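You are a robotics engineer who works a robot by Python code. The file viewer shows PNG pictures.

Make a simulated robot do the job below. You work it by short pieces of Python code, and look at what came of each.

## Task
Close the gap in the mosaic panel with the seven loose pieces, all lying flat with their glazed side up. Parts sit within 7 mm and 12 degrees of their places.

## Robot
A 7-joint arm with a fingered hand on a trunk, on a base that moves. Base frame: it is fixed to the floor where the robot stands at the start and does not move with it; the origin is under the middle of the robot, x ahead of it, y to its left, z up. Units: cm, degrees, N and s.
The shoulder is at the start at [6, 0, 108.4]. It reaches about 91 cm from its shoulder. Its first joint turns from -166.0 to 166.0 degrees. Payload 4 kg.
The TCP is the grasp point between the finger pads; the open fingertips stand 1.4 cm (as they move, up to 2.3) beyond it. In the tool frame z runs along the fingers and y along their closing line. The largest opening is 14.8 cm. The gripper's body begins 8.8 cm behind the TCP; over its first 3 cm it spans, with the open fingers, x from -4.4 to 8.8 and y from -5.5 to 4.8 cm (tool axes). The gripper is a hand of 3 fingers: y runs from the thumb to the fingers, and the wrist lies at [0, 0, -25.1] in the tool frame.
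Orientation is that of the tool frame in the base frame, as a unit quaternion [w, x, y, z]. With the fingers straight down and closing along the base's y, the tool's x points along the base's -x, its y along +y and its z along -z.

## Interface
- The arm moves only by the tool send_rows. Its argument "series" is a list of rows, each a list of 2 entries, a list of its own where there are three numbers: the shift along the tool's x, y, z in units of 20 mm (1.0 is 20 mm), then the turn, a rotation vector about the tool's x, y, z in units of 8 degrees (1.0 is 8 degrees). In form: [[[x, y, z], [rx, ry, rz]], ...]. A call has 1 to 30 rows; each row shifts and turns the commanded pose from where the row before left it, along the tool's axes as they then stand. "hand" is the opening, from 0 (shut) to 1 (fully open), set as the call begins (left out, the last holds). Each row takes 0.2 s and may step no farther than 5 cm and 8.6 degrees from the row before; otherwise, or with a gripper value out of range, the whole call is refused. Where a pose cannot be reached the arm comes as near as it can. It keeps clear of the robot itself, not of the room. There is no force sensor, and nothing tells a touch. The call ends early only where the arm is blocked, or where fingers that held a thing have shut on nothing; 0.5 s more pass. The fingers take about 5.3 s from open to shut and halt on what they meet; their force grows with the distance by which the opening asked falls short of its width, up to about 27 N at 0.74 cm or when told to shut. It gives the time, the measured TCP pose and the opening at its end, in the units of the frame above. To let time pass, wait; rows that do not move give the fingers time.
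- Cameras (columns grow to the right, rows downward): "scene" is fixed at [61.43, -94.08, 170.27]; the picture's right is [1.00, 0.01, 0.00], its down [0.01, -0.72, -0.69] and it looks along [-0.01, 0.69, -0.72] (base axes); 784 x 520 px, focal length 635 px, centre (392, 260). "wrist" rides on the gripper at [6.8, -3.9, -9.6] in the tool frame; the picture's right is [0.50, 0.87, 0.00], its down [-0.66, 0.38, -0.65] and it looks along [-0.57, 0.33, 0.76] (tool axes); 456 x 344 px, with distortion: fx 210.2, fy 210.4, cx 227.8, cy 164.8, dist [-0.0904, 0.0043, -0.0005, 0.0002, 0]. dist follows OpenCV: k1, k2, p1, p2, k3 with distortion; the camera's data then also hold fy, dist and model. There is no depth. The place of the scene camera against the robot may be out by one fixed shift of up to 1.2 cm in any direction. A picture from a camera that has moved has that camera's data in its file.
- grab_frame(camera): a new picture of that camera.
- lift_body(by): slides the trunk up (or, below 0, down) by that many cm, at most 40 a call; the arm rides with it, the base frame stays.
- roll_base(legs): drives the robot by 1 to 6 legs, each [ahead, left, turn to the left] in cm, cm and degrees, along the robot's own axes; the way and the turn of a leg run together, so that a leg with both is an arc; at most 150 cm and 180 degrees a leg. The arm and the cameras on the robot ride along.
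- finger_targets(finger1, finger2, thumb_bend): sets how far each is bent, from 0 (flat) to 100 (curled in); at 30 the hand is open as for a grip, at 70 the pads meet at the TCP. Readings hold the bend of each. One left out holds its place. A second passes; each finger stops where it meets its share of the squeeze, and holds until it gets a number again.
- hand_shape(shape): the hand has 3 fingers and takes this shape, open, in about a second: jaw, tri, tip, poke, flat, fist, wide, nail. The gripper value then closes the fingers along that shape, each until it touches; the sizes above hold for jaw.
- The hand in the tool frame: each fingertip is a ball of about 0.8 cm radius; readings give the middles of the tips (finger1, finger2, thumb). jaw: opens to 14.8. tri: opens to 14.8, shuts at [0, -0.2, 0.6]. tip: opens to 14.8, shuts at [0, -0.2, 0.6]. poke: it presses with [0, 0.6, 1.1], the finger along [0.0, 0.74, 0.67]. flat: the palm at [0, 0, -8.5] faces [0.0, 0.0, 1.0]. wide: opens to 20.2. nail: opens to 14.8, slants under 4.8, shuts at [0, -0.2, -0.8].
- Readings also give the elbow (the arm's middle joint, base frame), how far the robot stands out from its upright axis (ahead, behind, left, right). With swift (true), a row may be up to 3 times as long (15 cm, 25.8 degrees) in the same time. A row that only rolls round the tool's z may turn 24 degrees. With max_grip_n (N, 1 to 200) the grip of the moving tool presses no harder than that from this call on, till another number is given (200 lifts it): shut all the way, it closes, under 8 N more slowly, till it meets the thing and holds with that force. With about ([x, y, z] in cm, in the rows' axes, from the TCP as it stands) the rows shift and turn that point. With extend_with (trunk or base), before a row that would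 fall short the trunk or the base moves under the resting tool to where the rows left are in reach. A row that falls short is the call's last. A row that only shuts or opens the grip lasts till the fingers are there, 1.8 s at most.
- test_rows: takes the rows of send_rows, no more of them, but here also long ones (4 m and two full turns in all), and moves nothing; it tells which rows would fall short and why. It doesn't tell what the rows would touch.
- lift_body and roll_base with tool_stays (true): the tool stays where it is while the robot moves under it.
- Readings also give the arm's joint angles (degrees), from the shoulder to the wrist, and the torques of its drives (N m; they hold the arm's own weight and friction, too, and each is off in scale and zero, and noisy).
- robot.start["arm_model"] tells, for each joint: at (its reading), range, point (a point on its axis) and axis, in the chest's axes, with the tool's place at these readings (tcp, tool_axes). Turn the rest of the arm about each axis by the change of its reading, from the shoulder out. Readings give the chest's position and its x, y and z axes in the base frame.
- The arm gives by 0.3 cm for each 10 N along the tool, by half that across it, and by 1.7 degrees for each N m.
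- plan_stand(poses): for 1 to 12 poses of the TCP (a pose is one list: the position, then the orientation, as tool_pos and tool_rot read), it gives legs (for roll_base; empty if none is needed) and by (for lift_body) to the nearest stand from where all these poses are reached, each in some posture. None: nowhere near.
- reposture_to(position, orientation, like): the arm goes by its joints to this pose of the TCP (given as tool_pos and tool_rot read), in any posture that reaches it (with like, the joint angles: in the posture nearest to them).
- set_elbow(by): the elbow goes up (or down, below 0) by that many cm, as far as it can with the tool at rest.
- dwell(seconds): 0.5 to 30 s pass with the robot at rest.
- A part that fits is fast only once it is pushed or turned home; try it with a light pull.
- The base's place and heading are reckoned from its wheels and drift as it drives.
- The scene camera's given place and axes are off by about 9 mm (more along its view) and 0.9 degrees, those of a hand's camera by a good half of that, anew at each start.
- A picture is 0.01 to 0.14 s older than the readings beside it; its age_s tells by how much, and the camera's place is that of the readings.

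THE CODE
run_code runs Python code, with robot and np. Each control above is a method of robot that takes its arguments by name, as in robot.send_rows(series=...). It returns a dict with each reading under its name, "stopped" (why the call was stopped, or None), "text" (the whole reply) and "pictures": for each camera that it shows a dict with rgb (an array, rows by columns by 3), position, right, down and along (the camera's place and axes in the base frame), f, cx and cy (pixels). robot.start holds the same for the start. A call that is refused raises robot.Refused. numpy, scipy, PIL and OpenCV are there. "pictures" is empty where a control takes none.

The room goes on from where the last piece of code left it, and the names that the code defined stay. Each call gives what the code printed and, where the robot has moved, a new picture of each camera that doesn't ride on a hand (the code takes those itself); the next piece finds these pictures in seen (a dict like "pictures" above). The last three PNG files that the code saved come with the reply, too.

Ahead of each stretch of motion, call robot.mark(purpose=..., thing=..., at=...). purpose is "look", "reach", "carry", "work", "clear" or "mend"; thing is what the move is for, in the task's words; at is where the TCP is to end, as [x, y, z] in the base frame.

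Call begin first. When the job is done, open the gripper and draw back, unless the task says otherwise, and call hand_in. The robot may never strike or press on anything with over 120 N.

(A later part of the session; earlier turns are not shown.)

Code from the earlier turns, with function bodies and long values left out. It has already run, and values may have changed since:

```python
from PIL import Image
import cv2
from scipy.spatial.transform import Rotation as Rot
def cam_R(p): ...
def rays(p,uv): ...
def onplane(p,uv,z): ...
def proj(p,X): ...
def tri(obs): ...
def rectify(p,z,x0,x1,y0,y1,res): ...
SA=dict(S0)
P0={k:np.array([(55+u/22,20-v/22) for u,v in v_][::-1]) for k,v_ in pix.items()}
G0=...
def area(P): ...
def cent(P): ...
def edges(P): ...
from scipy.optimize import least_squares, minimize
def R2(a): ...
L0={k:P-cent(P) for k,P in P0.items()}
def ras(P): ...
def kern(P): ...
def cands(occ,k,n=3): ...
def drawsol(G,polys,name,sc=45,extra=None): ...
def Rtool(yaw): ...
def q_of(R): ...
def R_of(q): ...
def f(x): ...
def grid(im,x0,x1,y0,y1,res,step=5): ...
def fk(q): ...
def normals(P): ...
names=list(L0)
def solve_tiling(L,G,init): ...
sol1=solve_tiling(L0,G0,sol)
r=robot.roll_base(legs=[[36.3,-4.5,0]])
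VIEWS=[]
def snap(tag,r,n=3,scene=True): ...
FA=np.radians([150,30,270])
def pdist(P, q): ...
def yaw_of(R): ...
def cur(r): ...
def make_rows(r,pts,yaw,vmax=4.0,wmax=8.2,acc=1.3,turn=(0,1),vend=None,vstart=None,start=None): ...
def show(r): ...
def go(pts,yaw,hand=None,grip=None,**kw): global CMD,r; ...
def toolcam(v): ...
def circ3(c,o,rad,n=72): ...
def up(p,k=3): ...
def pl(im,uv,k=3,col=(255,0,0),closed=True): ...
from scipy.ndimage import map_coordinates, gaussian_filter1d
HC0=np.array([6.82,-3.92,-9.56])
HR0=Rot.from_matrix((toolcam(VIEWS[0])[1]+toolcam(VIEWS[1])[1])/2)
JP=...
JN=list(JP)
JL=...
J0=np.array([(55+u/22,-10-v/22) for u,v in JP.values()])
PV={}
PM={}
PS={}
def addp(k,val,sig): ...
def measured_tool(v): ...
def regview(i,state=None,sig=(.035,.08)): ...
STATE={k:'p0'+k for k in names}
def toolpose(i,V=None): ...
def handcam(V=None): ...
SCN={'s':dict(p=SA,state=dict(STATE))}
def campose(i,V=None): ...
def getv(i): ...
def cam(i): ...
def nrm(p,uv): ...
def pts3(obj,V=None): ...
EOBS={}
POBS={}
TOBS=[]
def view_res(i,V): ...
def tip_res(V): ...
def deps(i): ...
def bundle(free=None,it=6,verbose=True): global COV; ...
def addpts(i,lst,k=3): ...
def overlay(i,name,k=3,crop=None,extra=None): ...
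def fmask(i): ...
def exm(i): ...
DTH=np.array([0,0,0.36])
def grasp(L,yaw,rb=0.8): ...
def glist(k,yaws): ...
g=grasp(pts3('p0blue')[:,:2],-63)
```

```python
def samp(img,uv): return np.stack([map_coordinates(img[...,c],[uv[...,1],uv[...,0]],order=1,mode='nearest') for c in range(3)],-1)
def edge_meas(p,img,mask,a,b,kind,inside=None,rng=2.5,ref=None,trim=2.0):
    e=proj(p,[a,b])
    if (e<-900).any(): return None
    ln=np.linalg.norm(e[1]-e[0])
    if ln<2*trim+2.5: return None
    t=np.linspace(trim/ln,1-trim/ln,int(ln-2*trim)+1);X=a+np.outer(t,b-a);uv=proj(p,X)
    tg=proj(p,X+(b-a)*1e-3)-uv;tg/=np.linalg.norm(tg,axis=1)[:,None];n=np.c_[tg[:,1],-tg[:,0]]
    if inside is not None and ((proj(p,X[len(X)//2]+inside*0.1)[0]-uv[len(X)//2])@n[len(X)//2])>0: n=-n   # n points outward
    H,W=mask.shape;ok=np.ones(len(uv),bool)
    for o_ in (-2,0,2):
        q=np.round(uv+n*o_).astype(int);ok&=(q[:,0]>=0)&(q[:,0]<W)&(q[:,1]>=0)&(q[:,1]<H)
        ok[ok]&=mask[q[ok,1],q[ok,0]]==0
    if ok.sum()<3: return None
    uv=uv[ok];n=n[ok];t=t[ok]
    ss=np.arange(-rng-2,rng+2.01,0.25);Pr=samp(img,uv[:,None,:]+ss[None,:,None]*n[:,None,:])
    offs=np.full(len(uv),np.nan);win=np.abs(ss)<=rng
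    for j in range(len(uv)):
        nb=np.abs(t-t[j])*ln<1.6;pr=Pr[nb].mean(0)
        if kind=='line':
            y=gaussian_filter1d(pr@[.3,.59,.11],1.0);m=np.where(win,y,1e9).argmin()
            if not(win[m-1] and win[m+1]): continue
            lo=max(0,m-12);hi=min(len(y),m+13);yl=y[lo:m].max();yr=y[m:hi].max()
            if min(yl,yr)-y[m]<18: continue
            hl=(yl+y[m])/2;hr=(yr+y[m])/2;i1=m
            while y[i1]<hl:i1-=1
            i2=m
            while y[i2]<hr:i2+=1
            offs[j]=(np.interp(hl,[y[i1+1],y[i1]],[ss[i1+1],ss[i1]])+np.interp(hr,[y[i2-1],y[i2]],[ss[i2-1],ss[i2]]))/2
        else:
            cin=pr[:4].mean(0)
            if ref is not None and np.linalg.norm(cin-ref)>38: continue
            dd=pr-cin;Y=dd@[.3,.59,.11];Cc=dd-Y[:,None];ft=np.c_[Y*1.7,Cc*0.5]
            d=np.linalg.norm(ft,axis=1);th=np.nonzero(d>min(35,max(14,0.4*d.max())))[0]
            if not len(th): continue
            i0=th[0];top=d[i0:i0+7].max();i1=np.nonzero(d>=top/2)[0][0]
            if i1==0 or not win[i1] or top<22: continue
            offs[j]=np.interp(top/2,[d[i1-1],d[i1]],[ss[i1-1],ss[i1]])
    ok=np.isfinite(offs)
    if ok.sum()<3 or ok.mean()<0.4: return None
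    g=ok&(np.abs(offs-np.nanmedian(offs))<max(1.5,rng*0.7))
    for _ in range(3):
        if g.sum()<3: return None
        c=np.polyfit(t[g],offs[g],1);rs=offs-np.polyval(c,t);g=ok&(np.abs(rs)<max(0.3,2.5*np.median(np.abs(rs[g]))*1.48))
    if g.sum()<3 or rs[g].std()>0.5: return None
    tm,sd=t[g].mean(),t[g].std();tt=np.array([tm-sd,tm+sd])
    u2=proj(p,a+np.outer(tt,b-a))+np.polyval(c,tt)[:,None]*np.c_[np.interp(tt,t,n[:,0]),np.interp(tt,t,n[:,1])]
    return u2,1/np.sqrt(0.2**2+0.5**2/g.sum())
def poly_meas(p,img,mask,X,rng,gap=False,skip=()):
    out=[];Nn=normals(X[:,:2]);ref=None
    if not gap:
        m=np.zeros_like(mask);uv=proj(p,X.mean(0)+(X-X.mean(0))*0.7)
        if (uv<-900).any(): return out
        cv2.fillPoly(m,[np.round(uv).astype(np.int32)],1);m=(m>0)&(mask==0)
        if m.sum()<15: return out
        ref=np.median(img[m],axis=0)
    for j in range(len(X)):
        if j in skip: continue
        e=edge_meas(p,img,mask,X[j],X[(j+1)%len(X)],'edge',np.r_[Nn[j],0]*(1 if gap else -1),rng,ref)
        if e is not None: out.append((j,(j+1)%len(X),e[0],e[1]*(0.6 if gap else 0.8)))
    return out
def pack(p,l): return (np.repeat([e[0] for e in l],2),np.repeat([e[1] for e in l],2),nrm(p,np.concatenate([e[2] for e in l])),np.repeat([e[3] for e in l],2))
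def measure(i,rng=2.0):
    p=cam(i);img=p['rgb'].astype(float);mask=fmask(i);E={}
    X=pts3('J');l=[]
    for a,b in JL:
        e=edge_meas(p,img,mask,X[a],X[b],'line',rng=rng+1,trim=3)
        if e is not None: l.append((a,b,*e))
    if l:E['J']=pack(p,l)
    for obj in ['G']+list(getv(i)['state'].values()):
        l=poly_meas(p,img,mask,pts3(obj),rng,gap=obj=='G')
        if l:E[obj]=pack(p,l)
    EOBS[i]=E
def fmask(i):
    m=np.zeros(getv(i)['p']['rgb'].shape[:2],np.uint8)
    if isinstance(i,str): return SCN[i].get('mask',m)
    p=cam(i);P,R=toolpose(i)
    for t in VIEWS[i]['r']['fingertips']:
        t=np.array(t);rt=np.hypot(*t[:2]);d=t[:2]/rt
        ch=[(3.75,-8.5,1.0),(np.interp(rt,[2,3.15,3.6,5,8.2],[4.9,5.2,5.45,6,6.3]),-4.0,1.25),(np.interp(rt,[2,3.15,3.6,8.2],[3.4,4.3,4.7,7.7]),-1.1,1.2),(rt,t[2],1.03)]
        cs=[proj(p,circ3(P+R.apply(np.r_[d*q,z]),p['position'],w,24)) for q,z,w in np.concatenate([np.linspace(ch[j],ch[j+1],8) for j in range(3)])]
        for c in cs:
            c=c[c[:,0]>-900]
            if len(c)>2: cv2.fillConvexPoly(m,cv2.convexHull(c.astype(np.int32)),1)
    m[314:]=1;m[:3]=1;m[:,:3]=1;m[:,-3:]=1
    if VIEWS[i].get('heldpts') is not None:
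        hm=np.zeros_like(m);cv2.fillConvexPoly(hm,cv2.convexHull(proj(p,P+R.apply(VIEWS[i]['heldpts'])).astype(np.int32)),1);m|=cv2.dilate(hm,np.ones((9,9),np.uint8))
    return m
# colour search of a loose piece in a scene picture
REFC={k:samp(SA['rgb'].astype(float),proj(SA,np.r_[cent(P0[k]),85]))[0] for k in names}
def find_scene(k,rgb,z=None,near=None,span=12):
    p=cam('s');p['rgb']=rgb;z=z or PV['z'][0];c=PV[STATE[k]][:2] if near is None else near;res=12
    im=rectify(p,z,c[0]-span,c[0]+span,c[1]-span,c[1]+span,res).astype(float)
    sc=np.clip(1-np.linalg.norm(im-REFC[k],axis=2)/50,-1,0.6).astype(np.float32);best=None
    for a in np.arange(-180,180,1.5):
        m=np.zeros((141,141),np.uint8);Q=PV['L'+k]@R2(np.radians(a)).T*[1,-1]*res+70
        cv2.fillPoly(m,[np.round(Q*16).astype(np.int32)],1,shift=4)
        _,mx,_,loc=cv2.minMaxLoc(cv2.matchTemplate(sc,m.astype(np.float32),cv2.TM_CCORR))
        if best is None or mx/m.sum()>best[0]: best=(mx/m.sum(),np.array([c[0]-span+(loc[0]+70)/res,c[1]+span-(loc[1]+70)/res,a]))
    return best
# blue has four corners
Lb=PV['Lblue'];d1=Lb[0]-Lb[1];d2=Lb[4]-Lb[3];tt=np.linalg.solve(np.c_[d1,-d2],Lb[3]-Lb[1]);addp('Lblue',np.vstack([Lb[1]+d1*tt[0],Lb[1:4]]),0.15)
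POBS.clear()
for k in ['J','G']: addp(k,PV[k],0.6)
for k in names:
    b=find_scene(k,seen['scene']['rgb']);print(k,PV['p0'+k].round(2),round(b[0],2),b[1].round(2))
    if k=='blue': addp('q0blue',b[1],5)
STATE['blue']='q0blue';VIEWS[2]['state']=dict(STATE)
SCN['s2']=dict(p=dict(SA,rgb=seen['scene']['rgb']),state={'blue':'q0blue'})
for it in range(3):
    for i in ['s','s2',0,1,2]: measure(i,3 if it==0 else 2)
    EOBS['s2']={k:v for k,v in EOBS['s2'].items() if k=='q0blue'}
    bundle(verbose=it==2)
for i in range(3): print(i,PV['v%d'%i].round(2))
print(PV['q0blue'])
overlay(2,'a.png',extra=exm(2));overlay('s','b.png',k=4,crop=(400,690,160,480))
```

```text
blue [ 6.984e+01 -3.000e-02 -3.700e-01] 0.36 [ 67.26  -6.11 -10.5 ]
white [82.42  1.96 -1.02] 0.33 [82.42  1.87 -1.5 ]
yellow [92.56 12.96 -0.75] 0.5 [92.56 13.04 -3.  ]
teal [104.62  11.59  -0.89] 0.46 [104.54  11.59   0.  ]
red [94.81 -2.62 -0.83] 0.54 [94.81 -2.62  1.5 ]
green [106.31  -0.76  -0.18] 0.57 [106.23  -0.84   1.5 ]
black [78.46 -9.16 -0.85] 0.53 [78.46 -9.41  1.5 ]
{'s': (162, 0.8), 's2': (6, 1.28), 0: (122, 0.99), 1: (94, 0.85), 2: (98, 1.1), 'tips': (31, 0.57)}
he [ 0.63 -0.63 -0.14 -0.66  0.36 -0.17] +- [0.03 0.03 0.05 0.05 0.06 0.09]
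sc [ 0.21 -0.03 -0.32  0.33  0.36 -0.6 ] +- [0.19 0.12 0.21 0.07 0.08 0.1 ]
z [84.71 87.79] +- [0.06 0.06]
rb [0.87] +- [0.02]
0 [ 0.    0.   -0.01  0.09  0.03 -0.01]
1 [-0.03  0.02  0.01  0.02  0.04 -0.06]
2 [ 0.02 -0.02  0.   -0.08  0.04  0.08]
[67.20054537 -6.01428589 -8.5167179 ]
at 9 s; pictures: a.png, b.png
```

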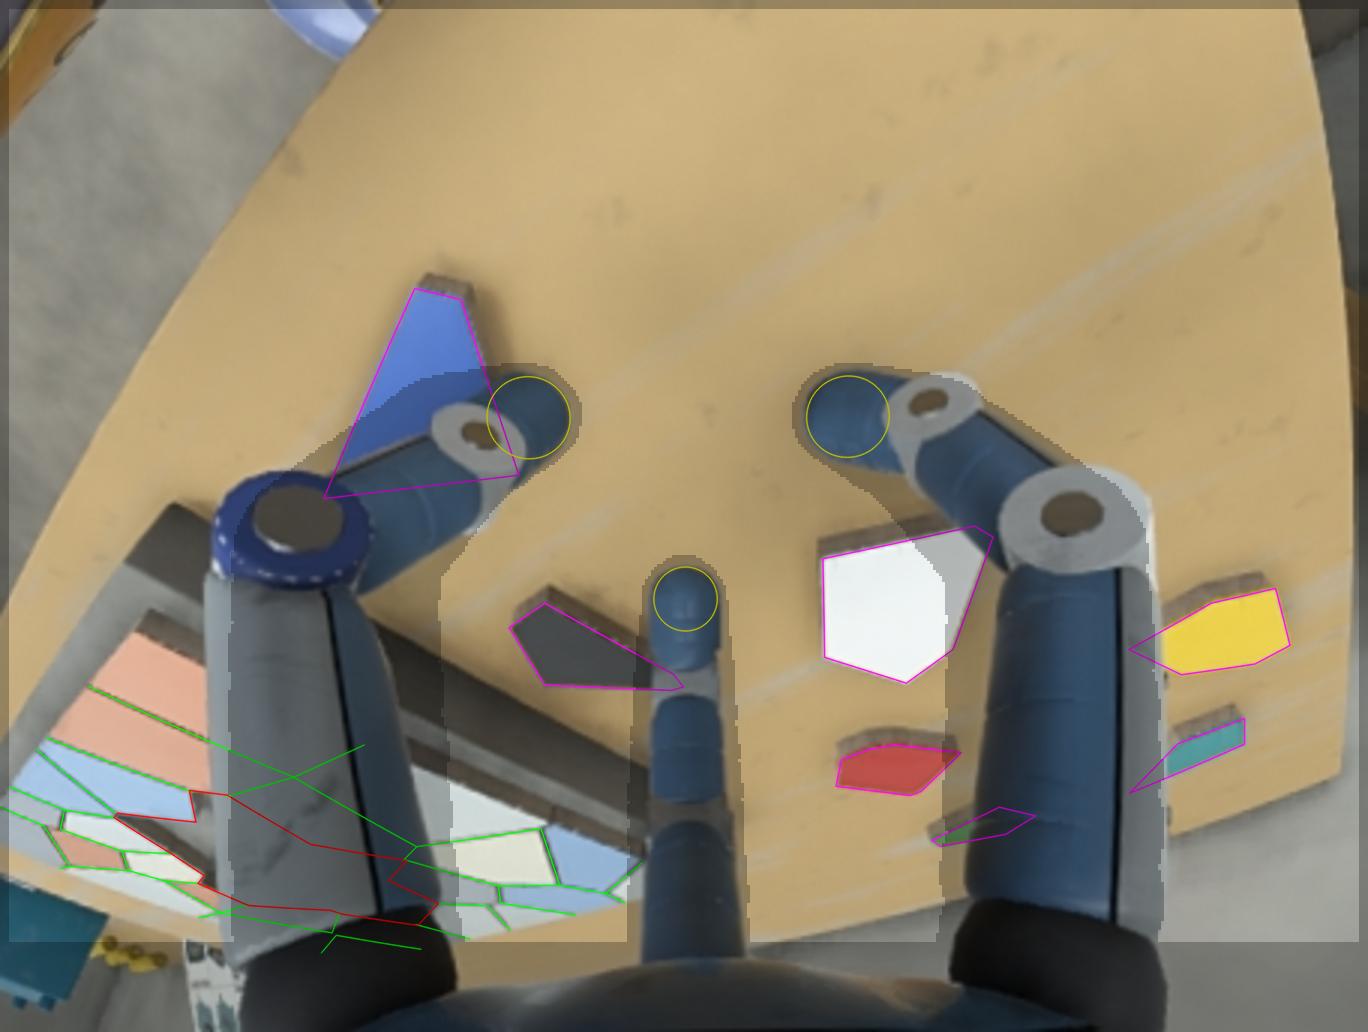

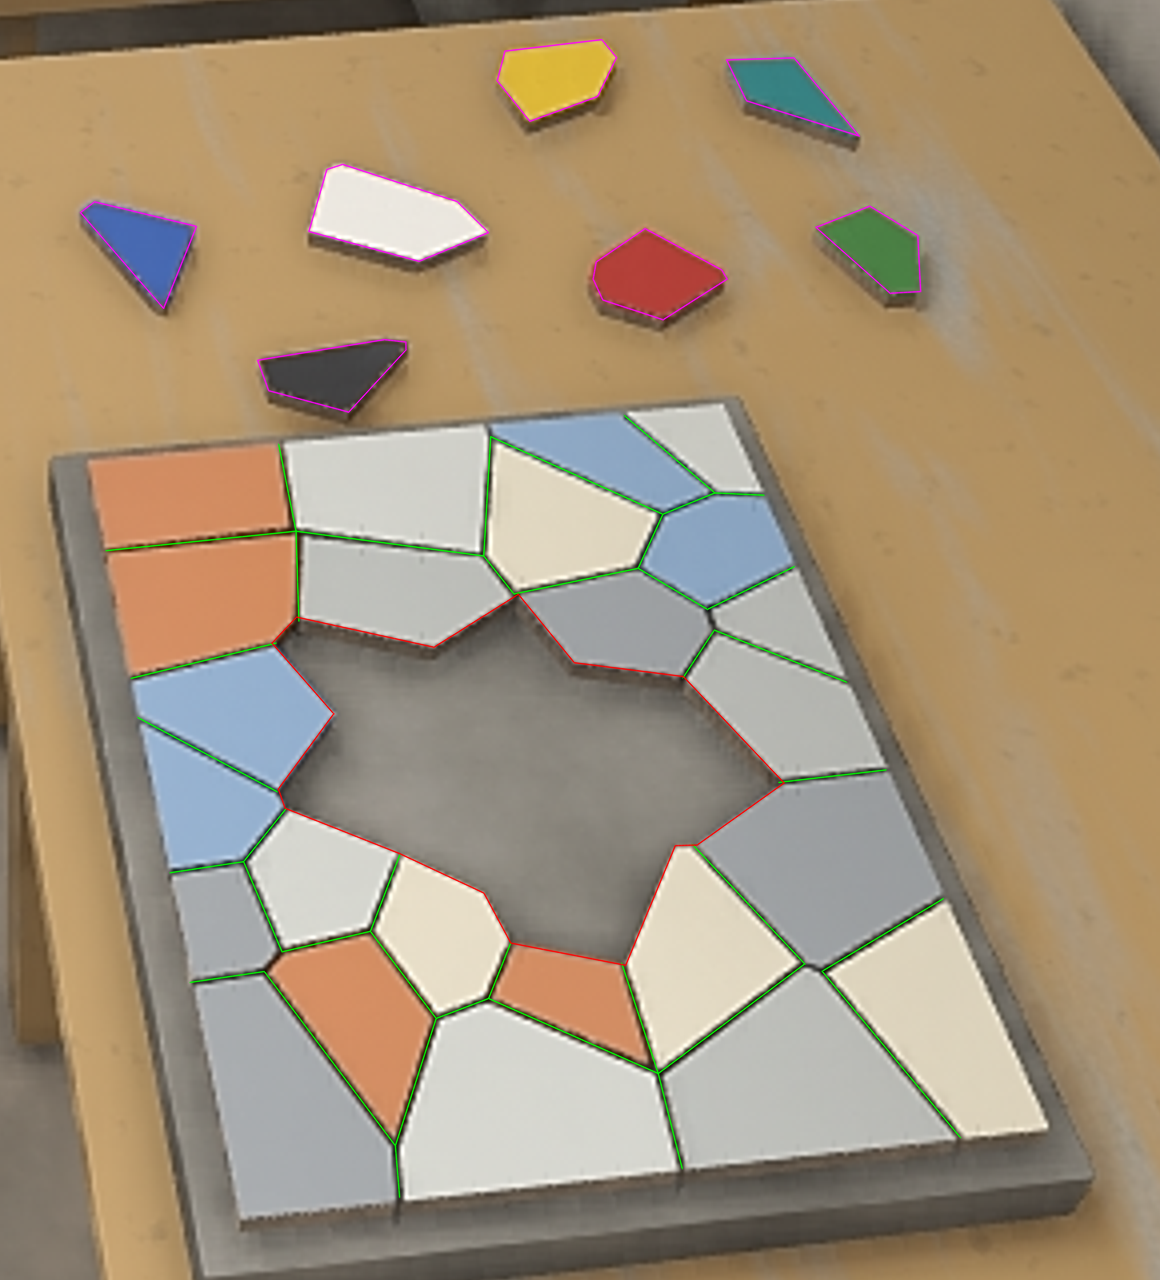

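```python
def sideprof(i,obj,j,t0=0.15,t1=0.6):
    p=cam(i);X=pts3(obj);a,b=X[j],X[(j+1)%len(X)];dz=np.arange(0.4,-1.61,-0.1)
    pr=[samp(p['rgb'].astype(float),proj(p,np.linspace(a+(b-a)*t0,a+(b-a)*t1,30)+[0,0,d])).mean(0)@[.3,.59,.11] for d in dz]
    print(obj,j,' '.join('%.1f:%d'%(d,v) for d,v in zip(dz,pr)))
sideprof(2,'p0white',5,0.4,0.9);sideprof(2,'p0red',6,0.2,0.8);sideprof(2,'p0yellow',5,0.2,0.8);sideprof(2,'p0black',4,0.4,0.9);sideprof('s','p0white',0,0.2,0.8);sideprof('s','G',14,0.2,0.8);sideprof('s','G',11,0.2,0.8)
import re,json
def tips_after(rows):
    t=robot.test_rows(series=rows)['text'];m=re.search(r'\(base frame\): (\[\[.*?\]\])',t);return np.array(json.loads(m.group(1))) if m else t
P,R,y=cur(r)
for d in ([0,0,0],[0,0,-15],[0,15,0]):
    print(tips_after([[d,[0,0,0]]]).mean(0).round(2),'meas',(P+R.apply(np.array(d)*2+np.mean(r['fingertips'],0))).round(2),'cmd',(CMD[0]+CMD[1].apply(np.array(d)*2+np.mean(r['fingertips'],0))).round(2))
print(toolpose(2)[0],yaw_of(toolpose(2)[1]),np.degrees(toolpose(2)[1].as_matrix()[:2,2]))
DTH[:]=0
glist('blue',range(-78,-62,2))
```

```text
p0white 5 0.4:237 0.3:238 0.2:238 0.1:223 0.0:178 -0.1:130 -0.2:103 -0.3:96 -0.4:96 -0.5:96 -0.6:95 -0.7:94 -0.8:95 -0.9:103 -1.0:119 -1.1:131 -1.2:134 -1.3:134 -1.4:135 -1.5:136 -1.6:138
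p0red 6 0.4:112 0.3:111 0.2:110 0.1:105 0.0:101 -0.1:101 -0.2:103 -0.3:105 -0.4:106 -0.5:105 -0.6:104 -0.7:104 -0.8:107 -0.9:116 -1.0:132 -1.1:148 -1.2:154 -1.3:155 -1.4:155 -1.5:155 -1.6:156
p0yellow 5 0.4:202 0.3:203 0.2:202 0.1:194 0.0:168 -0.1:137 -0.2:120 -0.3:115 -0.4:113 -0.5:113 -0.6:110 -0.7:108 -0.8:107 -0.9:115 -1.0:131 -1.1:147 -1.2:152 -1.3:153 -1.4:154 -1.5:155 -1.6:157
p0black 4 0.4:71 0.3:71 0.2:70 0.1:70 0.0:73 -0.1:75 -0.2:74 -0.3:71 -0.4:70 -0.5:70 -0.6:69 -0.7:68 -0.8:73 -0.9:87 -1.0:105 -1.1:116 -1.2:121 -1.3:123 -1.4:125 -1.5:128 -1.6:132
p0white 0 0.4:241 0.3:244 0.2:232 0.1:197 0.0:148 -0.1:107 -0.2:85 -0.3:80 -0.4:82 -0.5:84 -0.6:84 -0.7:86 -0.8:96 -0.9:114 -1.0:131 -1.1:141 -1.2:143 -1.3:142 -1.4:142 -1.5:142 -1.6:142
G 14 0.4:196 0.3:200 0.2:197 0.1:177 0.0:141 -0.1:106 -0.2:86 -0.3:79 -0.4:80 -0.5:81 -0.6:81 -0.7:81 -0.8:83 -0.9:89 -1.0:96 -1.1:102 -1.2:104 -1.3:105 -1.4:106 -1.5:107 -1.6:109
G 11 0.4:164 0.3:167 0.2:162 0.1:144 0.0:115 -0.1:93 -0.2:81 -0.3:77 -0.4:78 -0.5:80 -0.6:80 -0.7:80 -0.8:81 -0.9:87 -1.0:94 -1.1:100 -1.2:103 -1.3:103 -1.4:104 -1.5:105 -1.6:106
[70.4   0.23 88.8 ] meas [70.32  0.45 88.74] cmd [70.4   0.19 88.67]
[ 70.2    0.23 118.8 ] meas [ 70.21   0.38 118.74] cmd [ 70.4    0.19 118.67]
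[97.1  13.93 88.97] meas [97.   14.18 88.87] cmd [97.13 13.81 88.67]
[70.36225436  0.43240042 89.23267672] -62.65638522934192 [0.15830782 0.12059652]
   -78 [67.67 -6.08] 2.81 [-9. 23. 10.] 10.9 [2, 1, 0] 2.15
   -76 [67.66 -6.04] 2.8 [-11.  21.   8.] 8.1 [2, 1, 0] 2.27
   -74 [67.65 -6.  ] 2.79 [-13.  19.   6.] 5.3 [2, 1, 0] 2.39
   -72 [67.64 -5.97] 2.78 [-15.  17.   4.] 2.5 [2, 1, 0] 2.51
   -70 [67.63 -5.93] 2.78 [-17.  15.   2.] 0.4 [2, 1, 0] 2.51
   -68 [67.62 -5.89] 2.78 [-19.  13.  -0.] 3.2 [2, 1, 0] 2.39
   -66 [67.6  -5.85] 2.79 [-21.  11.  -2.] 6.0 [2, 1, 0] 2.26
   -64 [67.59 -5.82] 2.8 [-23.   9.  -4.] 8.8 [2, 1, 0] 2.14
at 9 s; pictures: scene
```

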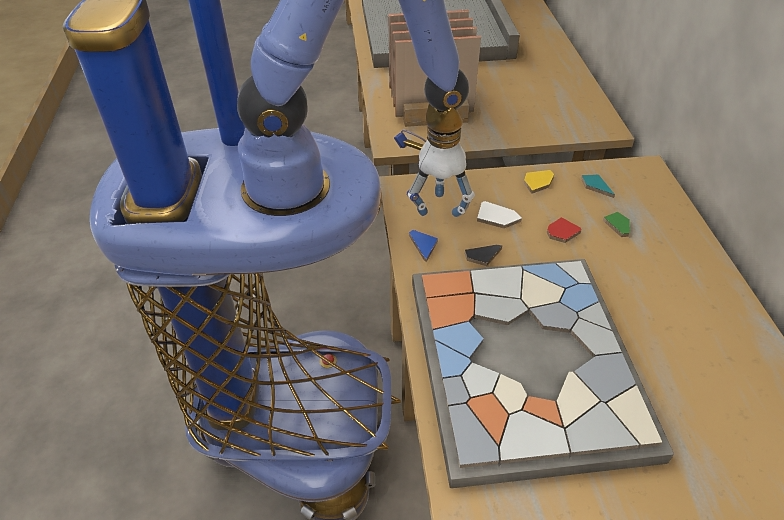

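```python
_rs=np.random.RandomState(0);PROBE=_rs.uniform(-1,1,(8,3))*12
def cmdpose():
    A=[];B=[];T=np.array(r['fingertips'])
    for d in PROBE:
        t=tips_after([[d.tolist(),[0,0,0]]])
        if isinstance(t,str): continue
        A.append(T+d*2);B.append(t)
    A=np.concatenate(A);B=np.concatenate(B);R,rs=Rot.align_vectors(B-B.mean(0),A-A.mean(0));P=B.mean(0)-R.apply(A.mean(0))
    assert rs<0.6 and len(A)>=9,(rs,len(A))
    y=yaw_of(R);y+=360*np.round((cur(r)[2]-y)/360);return P,R,y
print(cmdpose()[0],cmdpose()[2])
def go(pts,yaw,hand=None,grip=None,pre=0,post=0,**kw):
    global r,CMD
    Z=[[0,0,0],[0,0,0]]
    rows=[Z]*pre+make_rows(r,pts,yaw,start=cmdpose(),**kw)+[Z]*post
    assert len(rows)<=30,len(rows)
    t=robot.test_rows(series=rows)['text'];assert t.startswith('every row is in reach'),t
    a={}
    if hand is not None:a['hand']=float(hand)
    if grip is not None:a['max_grip_n']=grip
    r=robot.send_rows(series=rows,**a);CMD=(np.array(pts[-1],float),Rtool(yaw),yaw)
    print(len(rows),'rows; aim',np.round(pts[-1],2),round(yaw,2));show(r);return r
def look(tag,fit=True,heldpts=None):
    v=snap(tag,r);i=len(VIEWS)-1;regview(i);v['heldpts']=heldpts
    if fit:
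        for rng in (4,2):
            measure(i,rng);bundle(free=['v%d'%i],verbose=False)
        measure(i,2);bundle(it=3)
        P,R=toolpose(i);print('tool',P.round(2),round(yaw_of(R),2),np.degrees(R.as_matrix()[:2,2]).round(2),'corr',PV['v%d'%i].round(2))
    overlay(i,'w.png');return i
g=grasp(pts3('q0blue')[:,:2],-71)
robot.mark(purpose='reach',thing='blue loose piece',at=[*g['c'].round(2).tolist(),85.3])
go([[*g['c'],89.0],[*g['c'],87.2],[*g['c'],85.33]],-71,vmax=2.5,vend=0.35)
i=look('at blue')
```

```text
[70.3705439   0.24956919 89.41901616] -62.84411600002375
9 rows; aim [67.63 -5.95 85.33] -71
t 11.4 stop None pos [67.71 -5.98 85.48] yaw -70.88 lean [ 0.12 -0.23] w 5.72 bend [55.0, 55.0, 55.0] 
 tips [[3.06, 1.83, 0.47], [-3.13, 1.61, 0.57], [0.02, -3.62, 0.63]] 
 q [3.2, 28.1, 0.1, 146.1, -1.9, 5.7, -20.7] tau [0.26, -8.51, 0.21, -1.07, -0.03, 0.05, -0.07] 
 chest [35.58, -4.32, 114.25] elbow [60.85, -5.47, 142.36]
view 3 at blue [array([61.82, -0.98, 95.03]), array([61.82, -0.98, 95.03]), array([61.82, -0.98, 95.03])]
{'s': (162, 0.82), 's2': (6, 1.4), 0: (122, 1.01), 1: (94, 0.89), 2: (98, 1.09), 3: (52, 0.55), 'tips': (31, 0.58)}
he [ 0.62 -0.63 -0.14 -0.64  0.39 -0.18] +- [0.03 0.03 0.05 0.05 0.05 0.09]
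sc [ 0.2   0.04 -0.36  0.33  0.35 -0.6 ] +- [0.18 0.11 0.2  0.07 0.07 0.09]
z [84.75 87.82] +- [0.05 0.05]
rb [0.87] +- [0.02]
tool [67.72 -6.04 85.44] -70.83 [ 0.   -0.09] corr [-0.02  0.02 -0.05  0.06  0.09  0.01]
at 11 s; pictures: scene, w.png
```

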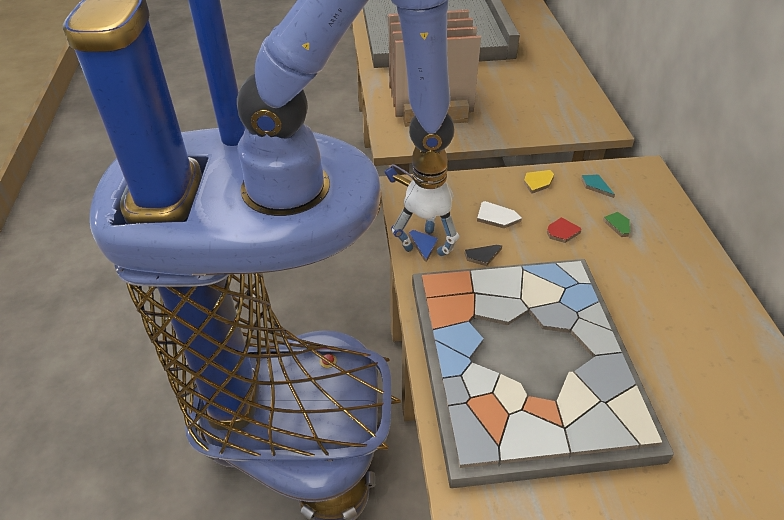

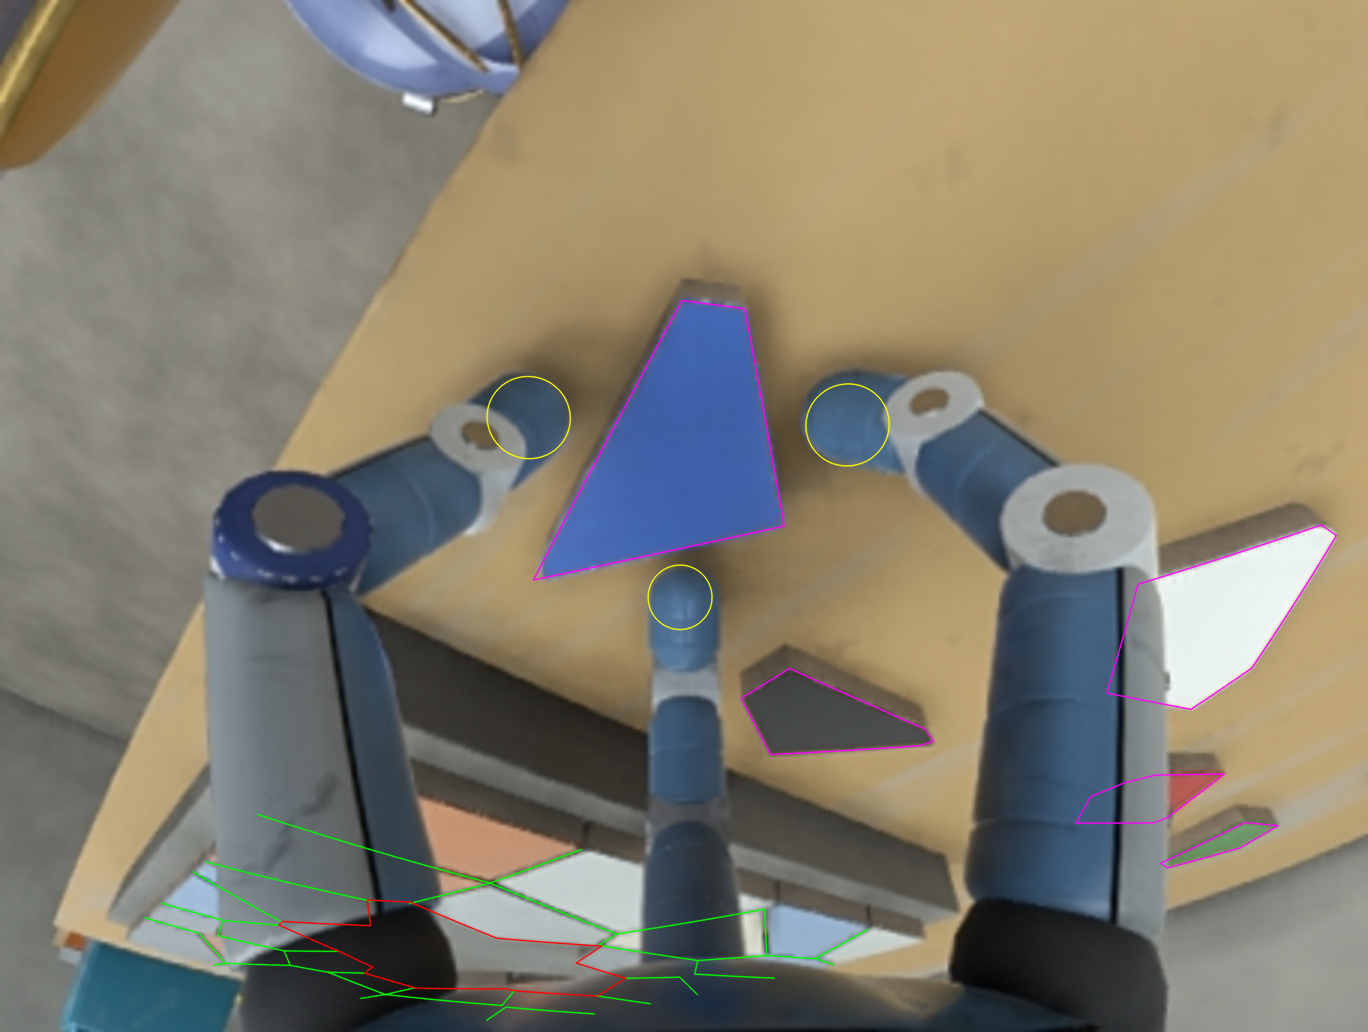

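```python
go([CMD[0]+[-0.04,0.04,-0.16]],-71,hand=0,grip=8,post=2)
i=look('grip blue',fit=False)
```

```text
3 rows; aim [67.59 -5.91 85.17] -71
t 12.5 stop None pos [67.47 -6.04 85.41] yaw -70.88 lean [-0.23 -0.12] w 3.98 bend [58.0, 59.0, 60.0] 
 tips [[2.62, 1.58, 0.6], [-2.41, 1.45, 0.58], [-0.01, -2.63, 0.58]] 
 q [3.0, 28.0, -0.1, 146.2, -2.0, 6.0, -20.7] tau [-0.79, -7.58, 0.3, -2.7, -0.01, -0.8, -0.02] 
 chest [35.68, -4.23, 114.39] elbow [60.85, -5.47, 142.36]
view 4 grip blue [array([61.52, -0.89, 95.  ]), array([61.52, -0.89, 95.  ]), array([61.52, -0.89, 95.  ])]
at 13 s; pictures: scene, w.png
```

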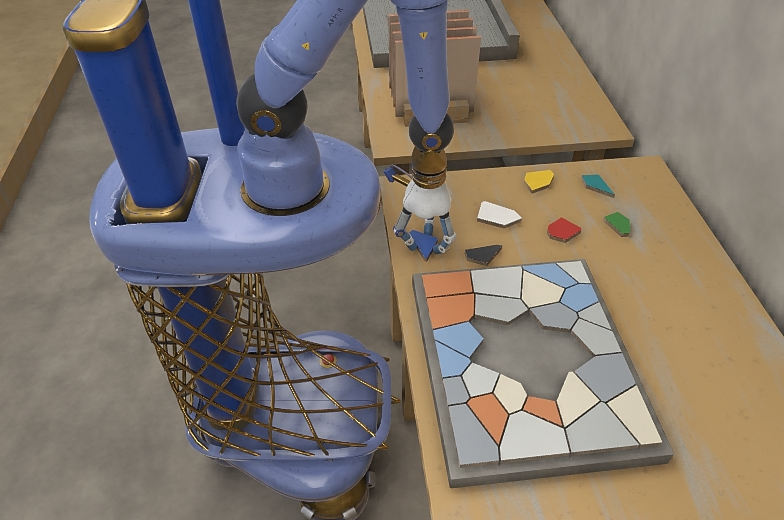

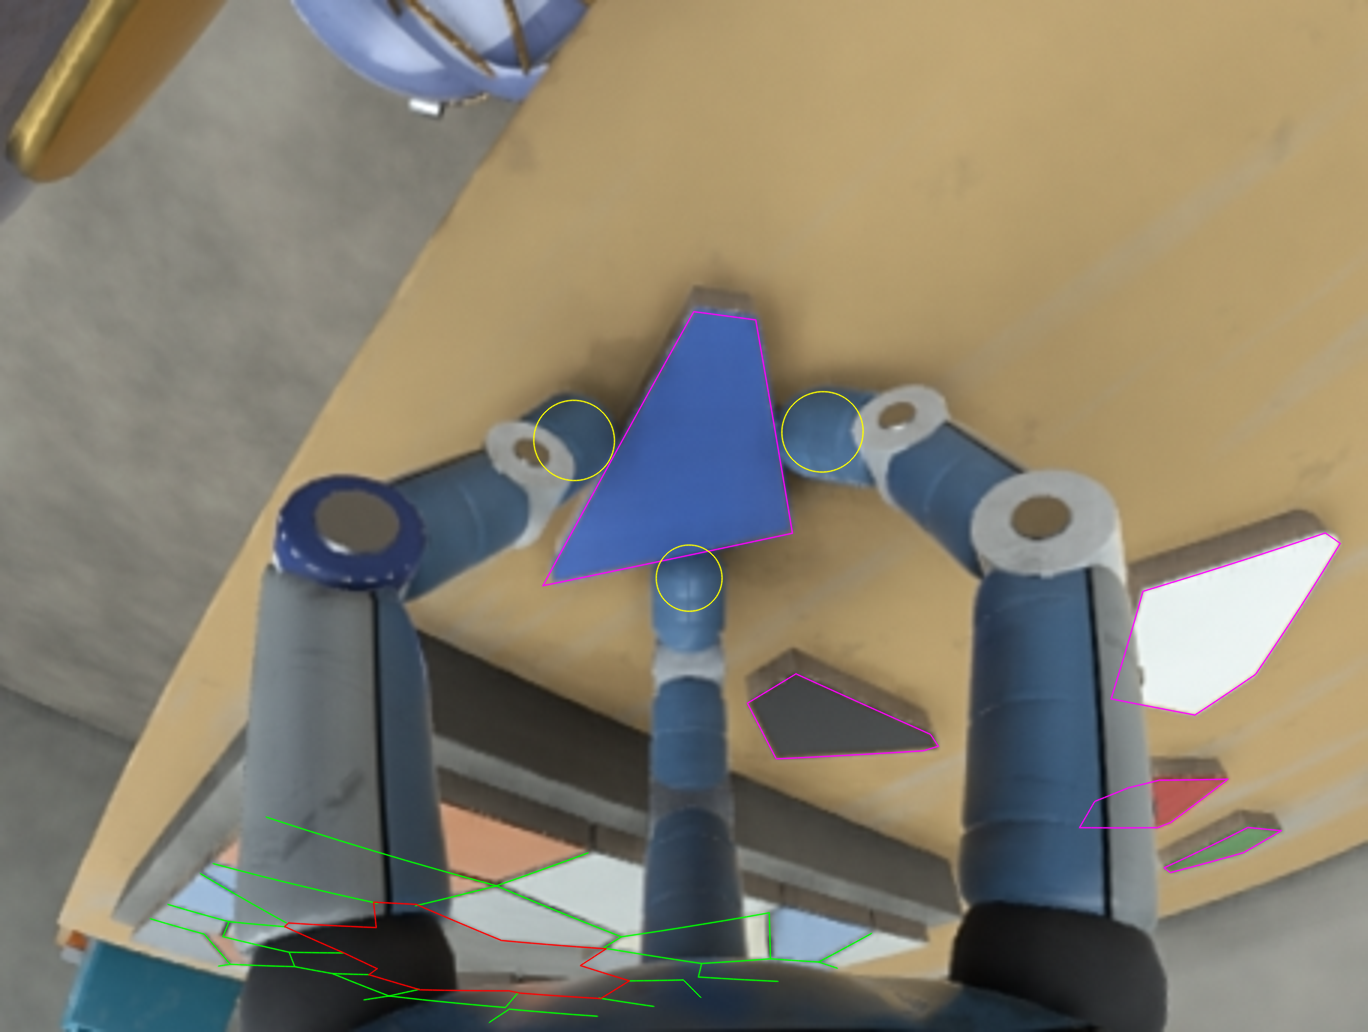

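```python
def piece_T(x,z): return np.r_[x[:2],z],Rot.from_euler('z',x[2],degrees=True)
def held_init(k,i):
    P,R=toolpose(i);c,Rp=piece_T(PV[STATE[k]],PV['z'][0]);return R.inv().apply(c-P),R.inv()*Rp
def held_pts(k,H,both=False):
    L=PV['L'+k];X=np.c_[L,np.zeros(len(L))]
    if both: X=np.vstack([X,X-[0,0,1]])
    return H[0]+H[1].apply(X)
def held_fit(k,i,H,sz=0.15,st=2.0,rngs=(5,3,2)):
    P,R=toolpose(i);p=cam(i);img=p['rgb'].astype(float);hp=VIEWS[i].get('heldpts');VIEWS[i]['heldpts']=None;mask=fmask(i)
    c,Hc=handcam();x=np.zeros(6)
    mk=lambda x:(H[0]+x[:3],Rot.from_rotvec(x[3:],degrees=True)*H[1])
    for rng in rngs:
        l=poly_meas(p,img,mask,P+R.apply(held_pts(k,mk(x))),rng);ia,ib,N,Wt=pack(p,l)
        def f(x):
            C=Hc.inv().apply(held_pts(k,mk(x))-c);ll=np.cross(C[ia],C[ib]);ll/=np.linalg.norm(ll[:,:2],axis=1)[:,None]
            return np.r_[(ll*N).sum(1)*p['f']*Wt,x/[1,1,sz,st,st,20]]
        o=least_squares(f,x,loss='soft_l1',f_scale=2);x=o.x
    H2=mk(x);VIEWS[i]['heldpts']=held_pts(k,H2,True)
    print('held',k,'edges',[e[0] for e in l],'change',x.round(2),'rms',o.fun[:-6].std().round(2),'centre',H2[0].round(2),'tilt',np.degrees(H2[1].as_matrix()[:2,2]).round(1))
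    return H2
def fitview(i,full=True):
    for rng in (4,2):
        measure(i,rng);bundle(free=['v%d'%i],verbose=False)
    measure(i,2)
    if full: bundle(it=3,verbose=False);print('he',PV['he'].round(2),'z',PV['z'].round(2))
    rr=view_res(i,PV);P,R=toolpose(i)
    print('view',i,len(rr),rr.std().round(2) if len(rr) else None,'tool',P.round(2),round(yaw_of(R),2),np.degrees(R.as_matrix()[:2,2]).round(2),'corr',PV['v%d'%i].round(2))
def tiling():
    global SOL
    L={k:PV['L'+k] for k in names};SOL=solve_tiling(L,PV['G'],sol1)
    print({k:(round(float(np.degrees(v[0])),1),v[1].round(2).tolist()) for k,v in SOL.items()})
def look_held(k,tag,full=True):
    global HH
    v=snap(tag,r);i=len(VIEWS)-1;regview(i);HH=held_fit(k,i,HH);fitview(i,full);v['H']=HH
    P,R=toolpose(i)
    def ex(im,p,kk):
        pl(im,proj(p,P+R.apply(held_pts(k,HH))),kk,(0,255,255))
    overlay(i,'w.png',extra=ex);return i
VIEWS[4]['state'].pop('blue');HH=held_init('blue',4);HH=held_fit('blue',4,HH);fitview(4)
STATE.pop('blue');tiling()
def tool_for(k,H,tgt=None):
    a,c=SOL[k] if tgt is None else tgt
    R0=Rtool(0)*H[1];x=R0.as_matrix()[:,0];a0=np.degrees(np.arctan2(x[1],x[0]));yaw=np.degrees(a)-a0
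    return c-Rtool(yaw).apply(H[0])[:2],yaw
xy,yaw=tool_for('blue',HH);print(xy,yaw)
robot.mark(purpose='carry',thing='blue loose piece',at=[*xy.round(2).tolist(),88.5])
go([CMD[0]+[0,0,2.0]],-71,vstart=0.4)
i=look_held('blue','lift blue')
```

```text
held blue edges [0, 1, 2, 3] change [ 0.02 -0.01  0.04  0.33 -0.48  0.2 ] rms 0.2 centre [ 0.1  -0.21  0.71] tilt [0.4 0. ]
he [ 0.62 -0.62 -0.14 -0.62  0.42 -0.18] z [84.74 87.8 ]
view 4 48 0.46 tool [67.45 -6.08 85.44] -70.82 [-0.36 -0.18] corr [ 0.01 -0.02  0.03  0.01  0.07  0.02]
joint [0.28  0.282] rms 0.054 max 0.155
{'blue': (38.0, [83.92, -34.67]), 'white': (139.7, [88.84, -33.4]), 'yellow': (187.2, [82.65, -29.97]), 'teal': (52.2, [81.61, -37.62]), 'red': (197.3, [76.96, -34.69]), 'green': (225.4, [77.15, -29.39]), 'black': (8.5, [84.5, -40.43])}
[ 84.09421447 -34.51893217] -24.286115786191033
4 rows; aim [67.59 -5.91 87.17] -71
t 13.9 stop None pos [67.59 -5.88 87.18] yaw -70.88 lean [-0.07 -0.09] w 3.69 bend [60.0, 61.0, 61.0] 
 tips [[2.29, 1.52, 0.45], [-2.07, 1.22, 0.51], [-0.01, -2.44, 0.6]] 
 q [3.2, 24.1, 0.3, 146.5, -1.9, 9.5, -20.6] tau [-0.44, -8.66, 0.16, -2.56, -0.04, 0.01, -0.08] 
 chest [35.81, -4.22, 114.42] elbow [58.49, -5.53, 143.54]
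view 5 lift blue [array([61.71, -0.8 , 96.65]), array([61.71, -0.8 , 96.65]), array([61.71, -0.8 , 96.65])]
held blue edges [0, 1, 2, 3] change [-0.03  0.05  0.05 -0.81 -1.3   0.43] rms 0.41 centre [ 0.07 -0.16  0.77] tilt [ 1.7 -0.8]
he [ 0.61 -0.63 -0.15 -0.62  0.43 -0.2 ] z [84.75 87.79]
view 5 56 0.52 tool [67.68 -5.96 87.14] -70.87 [-0.08 -0.11] corr [ 0.07 -0.02  0.    0.01  0.03  0.09]
at 14 s; pictures: scene, w.png
```

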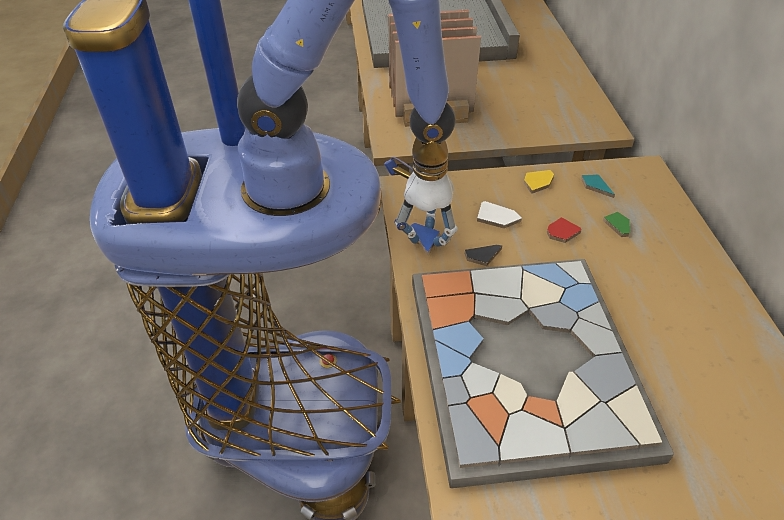

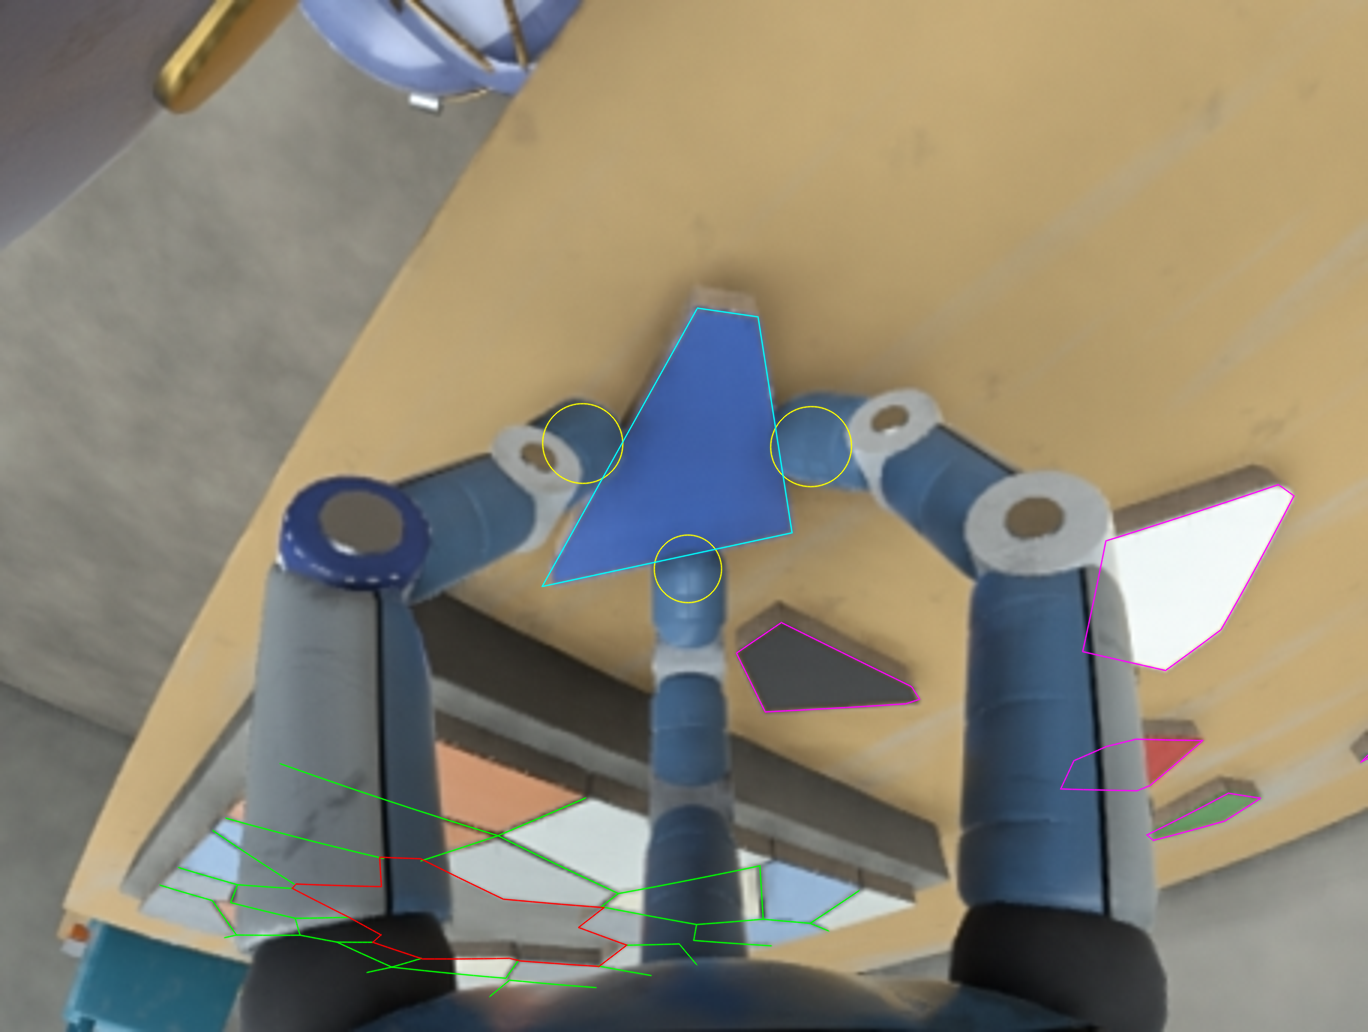

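```python
xy,yaw=tool_for('blue',HH)
go([[68.6,-6.2,93],[*xy,93],[*xy,90.2]],yaw,vend=0.6)
i=look_held('blue','blue over gap');tiling()
```

```text
14 rows; aim [ 84.05 -34.55  90.2 ] -23.87
t 16.9 stop None pos [ 83.88 -34.54  90.26] yaw -24.13 lean [ 0.11 -0.02] w 3.67 bend [60.0, 61.0, 61.0] 
 tips [[2.38, 1.41, 0.53], [-2.07, 1.22, 0.51], [-0.01, -2.44, 0.6]] 
 q [43.3, 45.7, 11.8, 89.8, -11.8, 45.6, -93.1] tau [-0.43, -17.35, 0.73, -5.11, -0.1, -0.06, -0.02] 
 chest [35.8, -4.23, 114.43] elbow [61.71, -22.25, 135.27]
view 6 blue over gap [array([ 76.16, -35.37,  99.71]), array([ 76.16, -35.37,  99.71]), array([ 76.16, -35.37,  99.71])]
held blue edges [0, 1, 2] change [ 0.03 -0.03 -0.02  0.05 -0.45 -0.36] rms 0.05 centre [ 0.1  -0.19  0.75] tilt [ 2.1 -0.8]
he [ 0.61 -0.62 -0.14 -0.62  0.44 -0.19] z [84.78 87.81]
view 6 86 1.73 tool [ 83.95 -34.56  90.14] -24.18 [-0.02  0.03] corr [ 0.01 -0.01 -0.07 -0.02  0.1  -0.03]
joint [0.297 0.294] rms 0.053 max 0.164
{'blue': (37.9, [83.89, -34.64]), 'white': (139.6, [88.8, -33.37]), 'yellow': (187.1, [82.61, -29.93]), 'teal': (51.9, [81.56, -37.59]), 'red': (197.3, [76.91, -34.66]), 'green': (225.4, [77.1, -29.35]), 'black': (8.1, [84.47, -40.41])}
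at 17 s; pictures: scene, w.png
```

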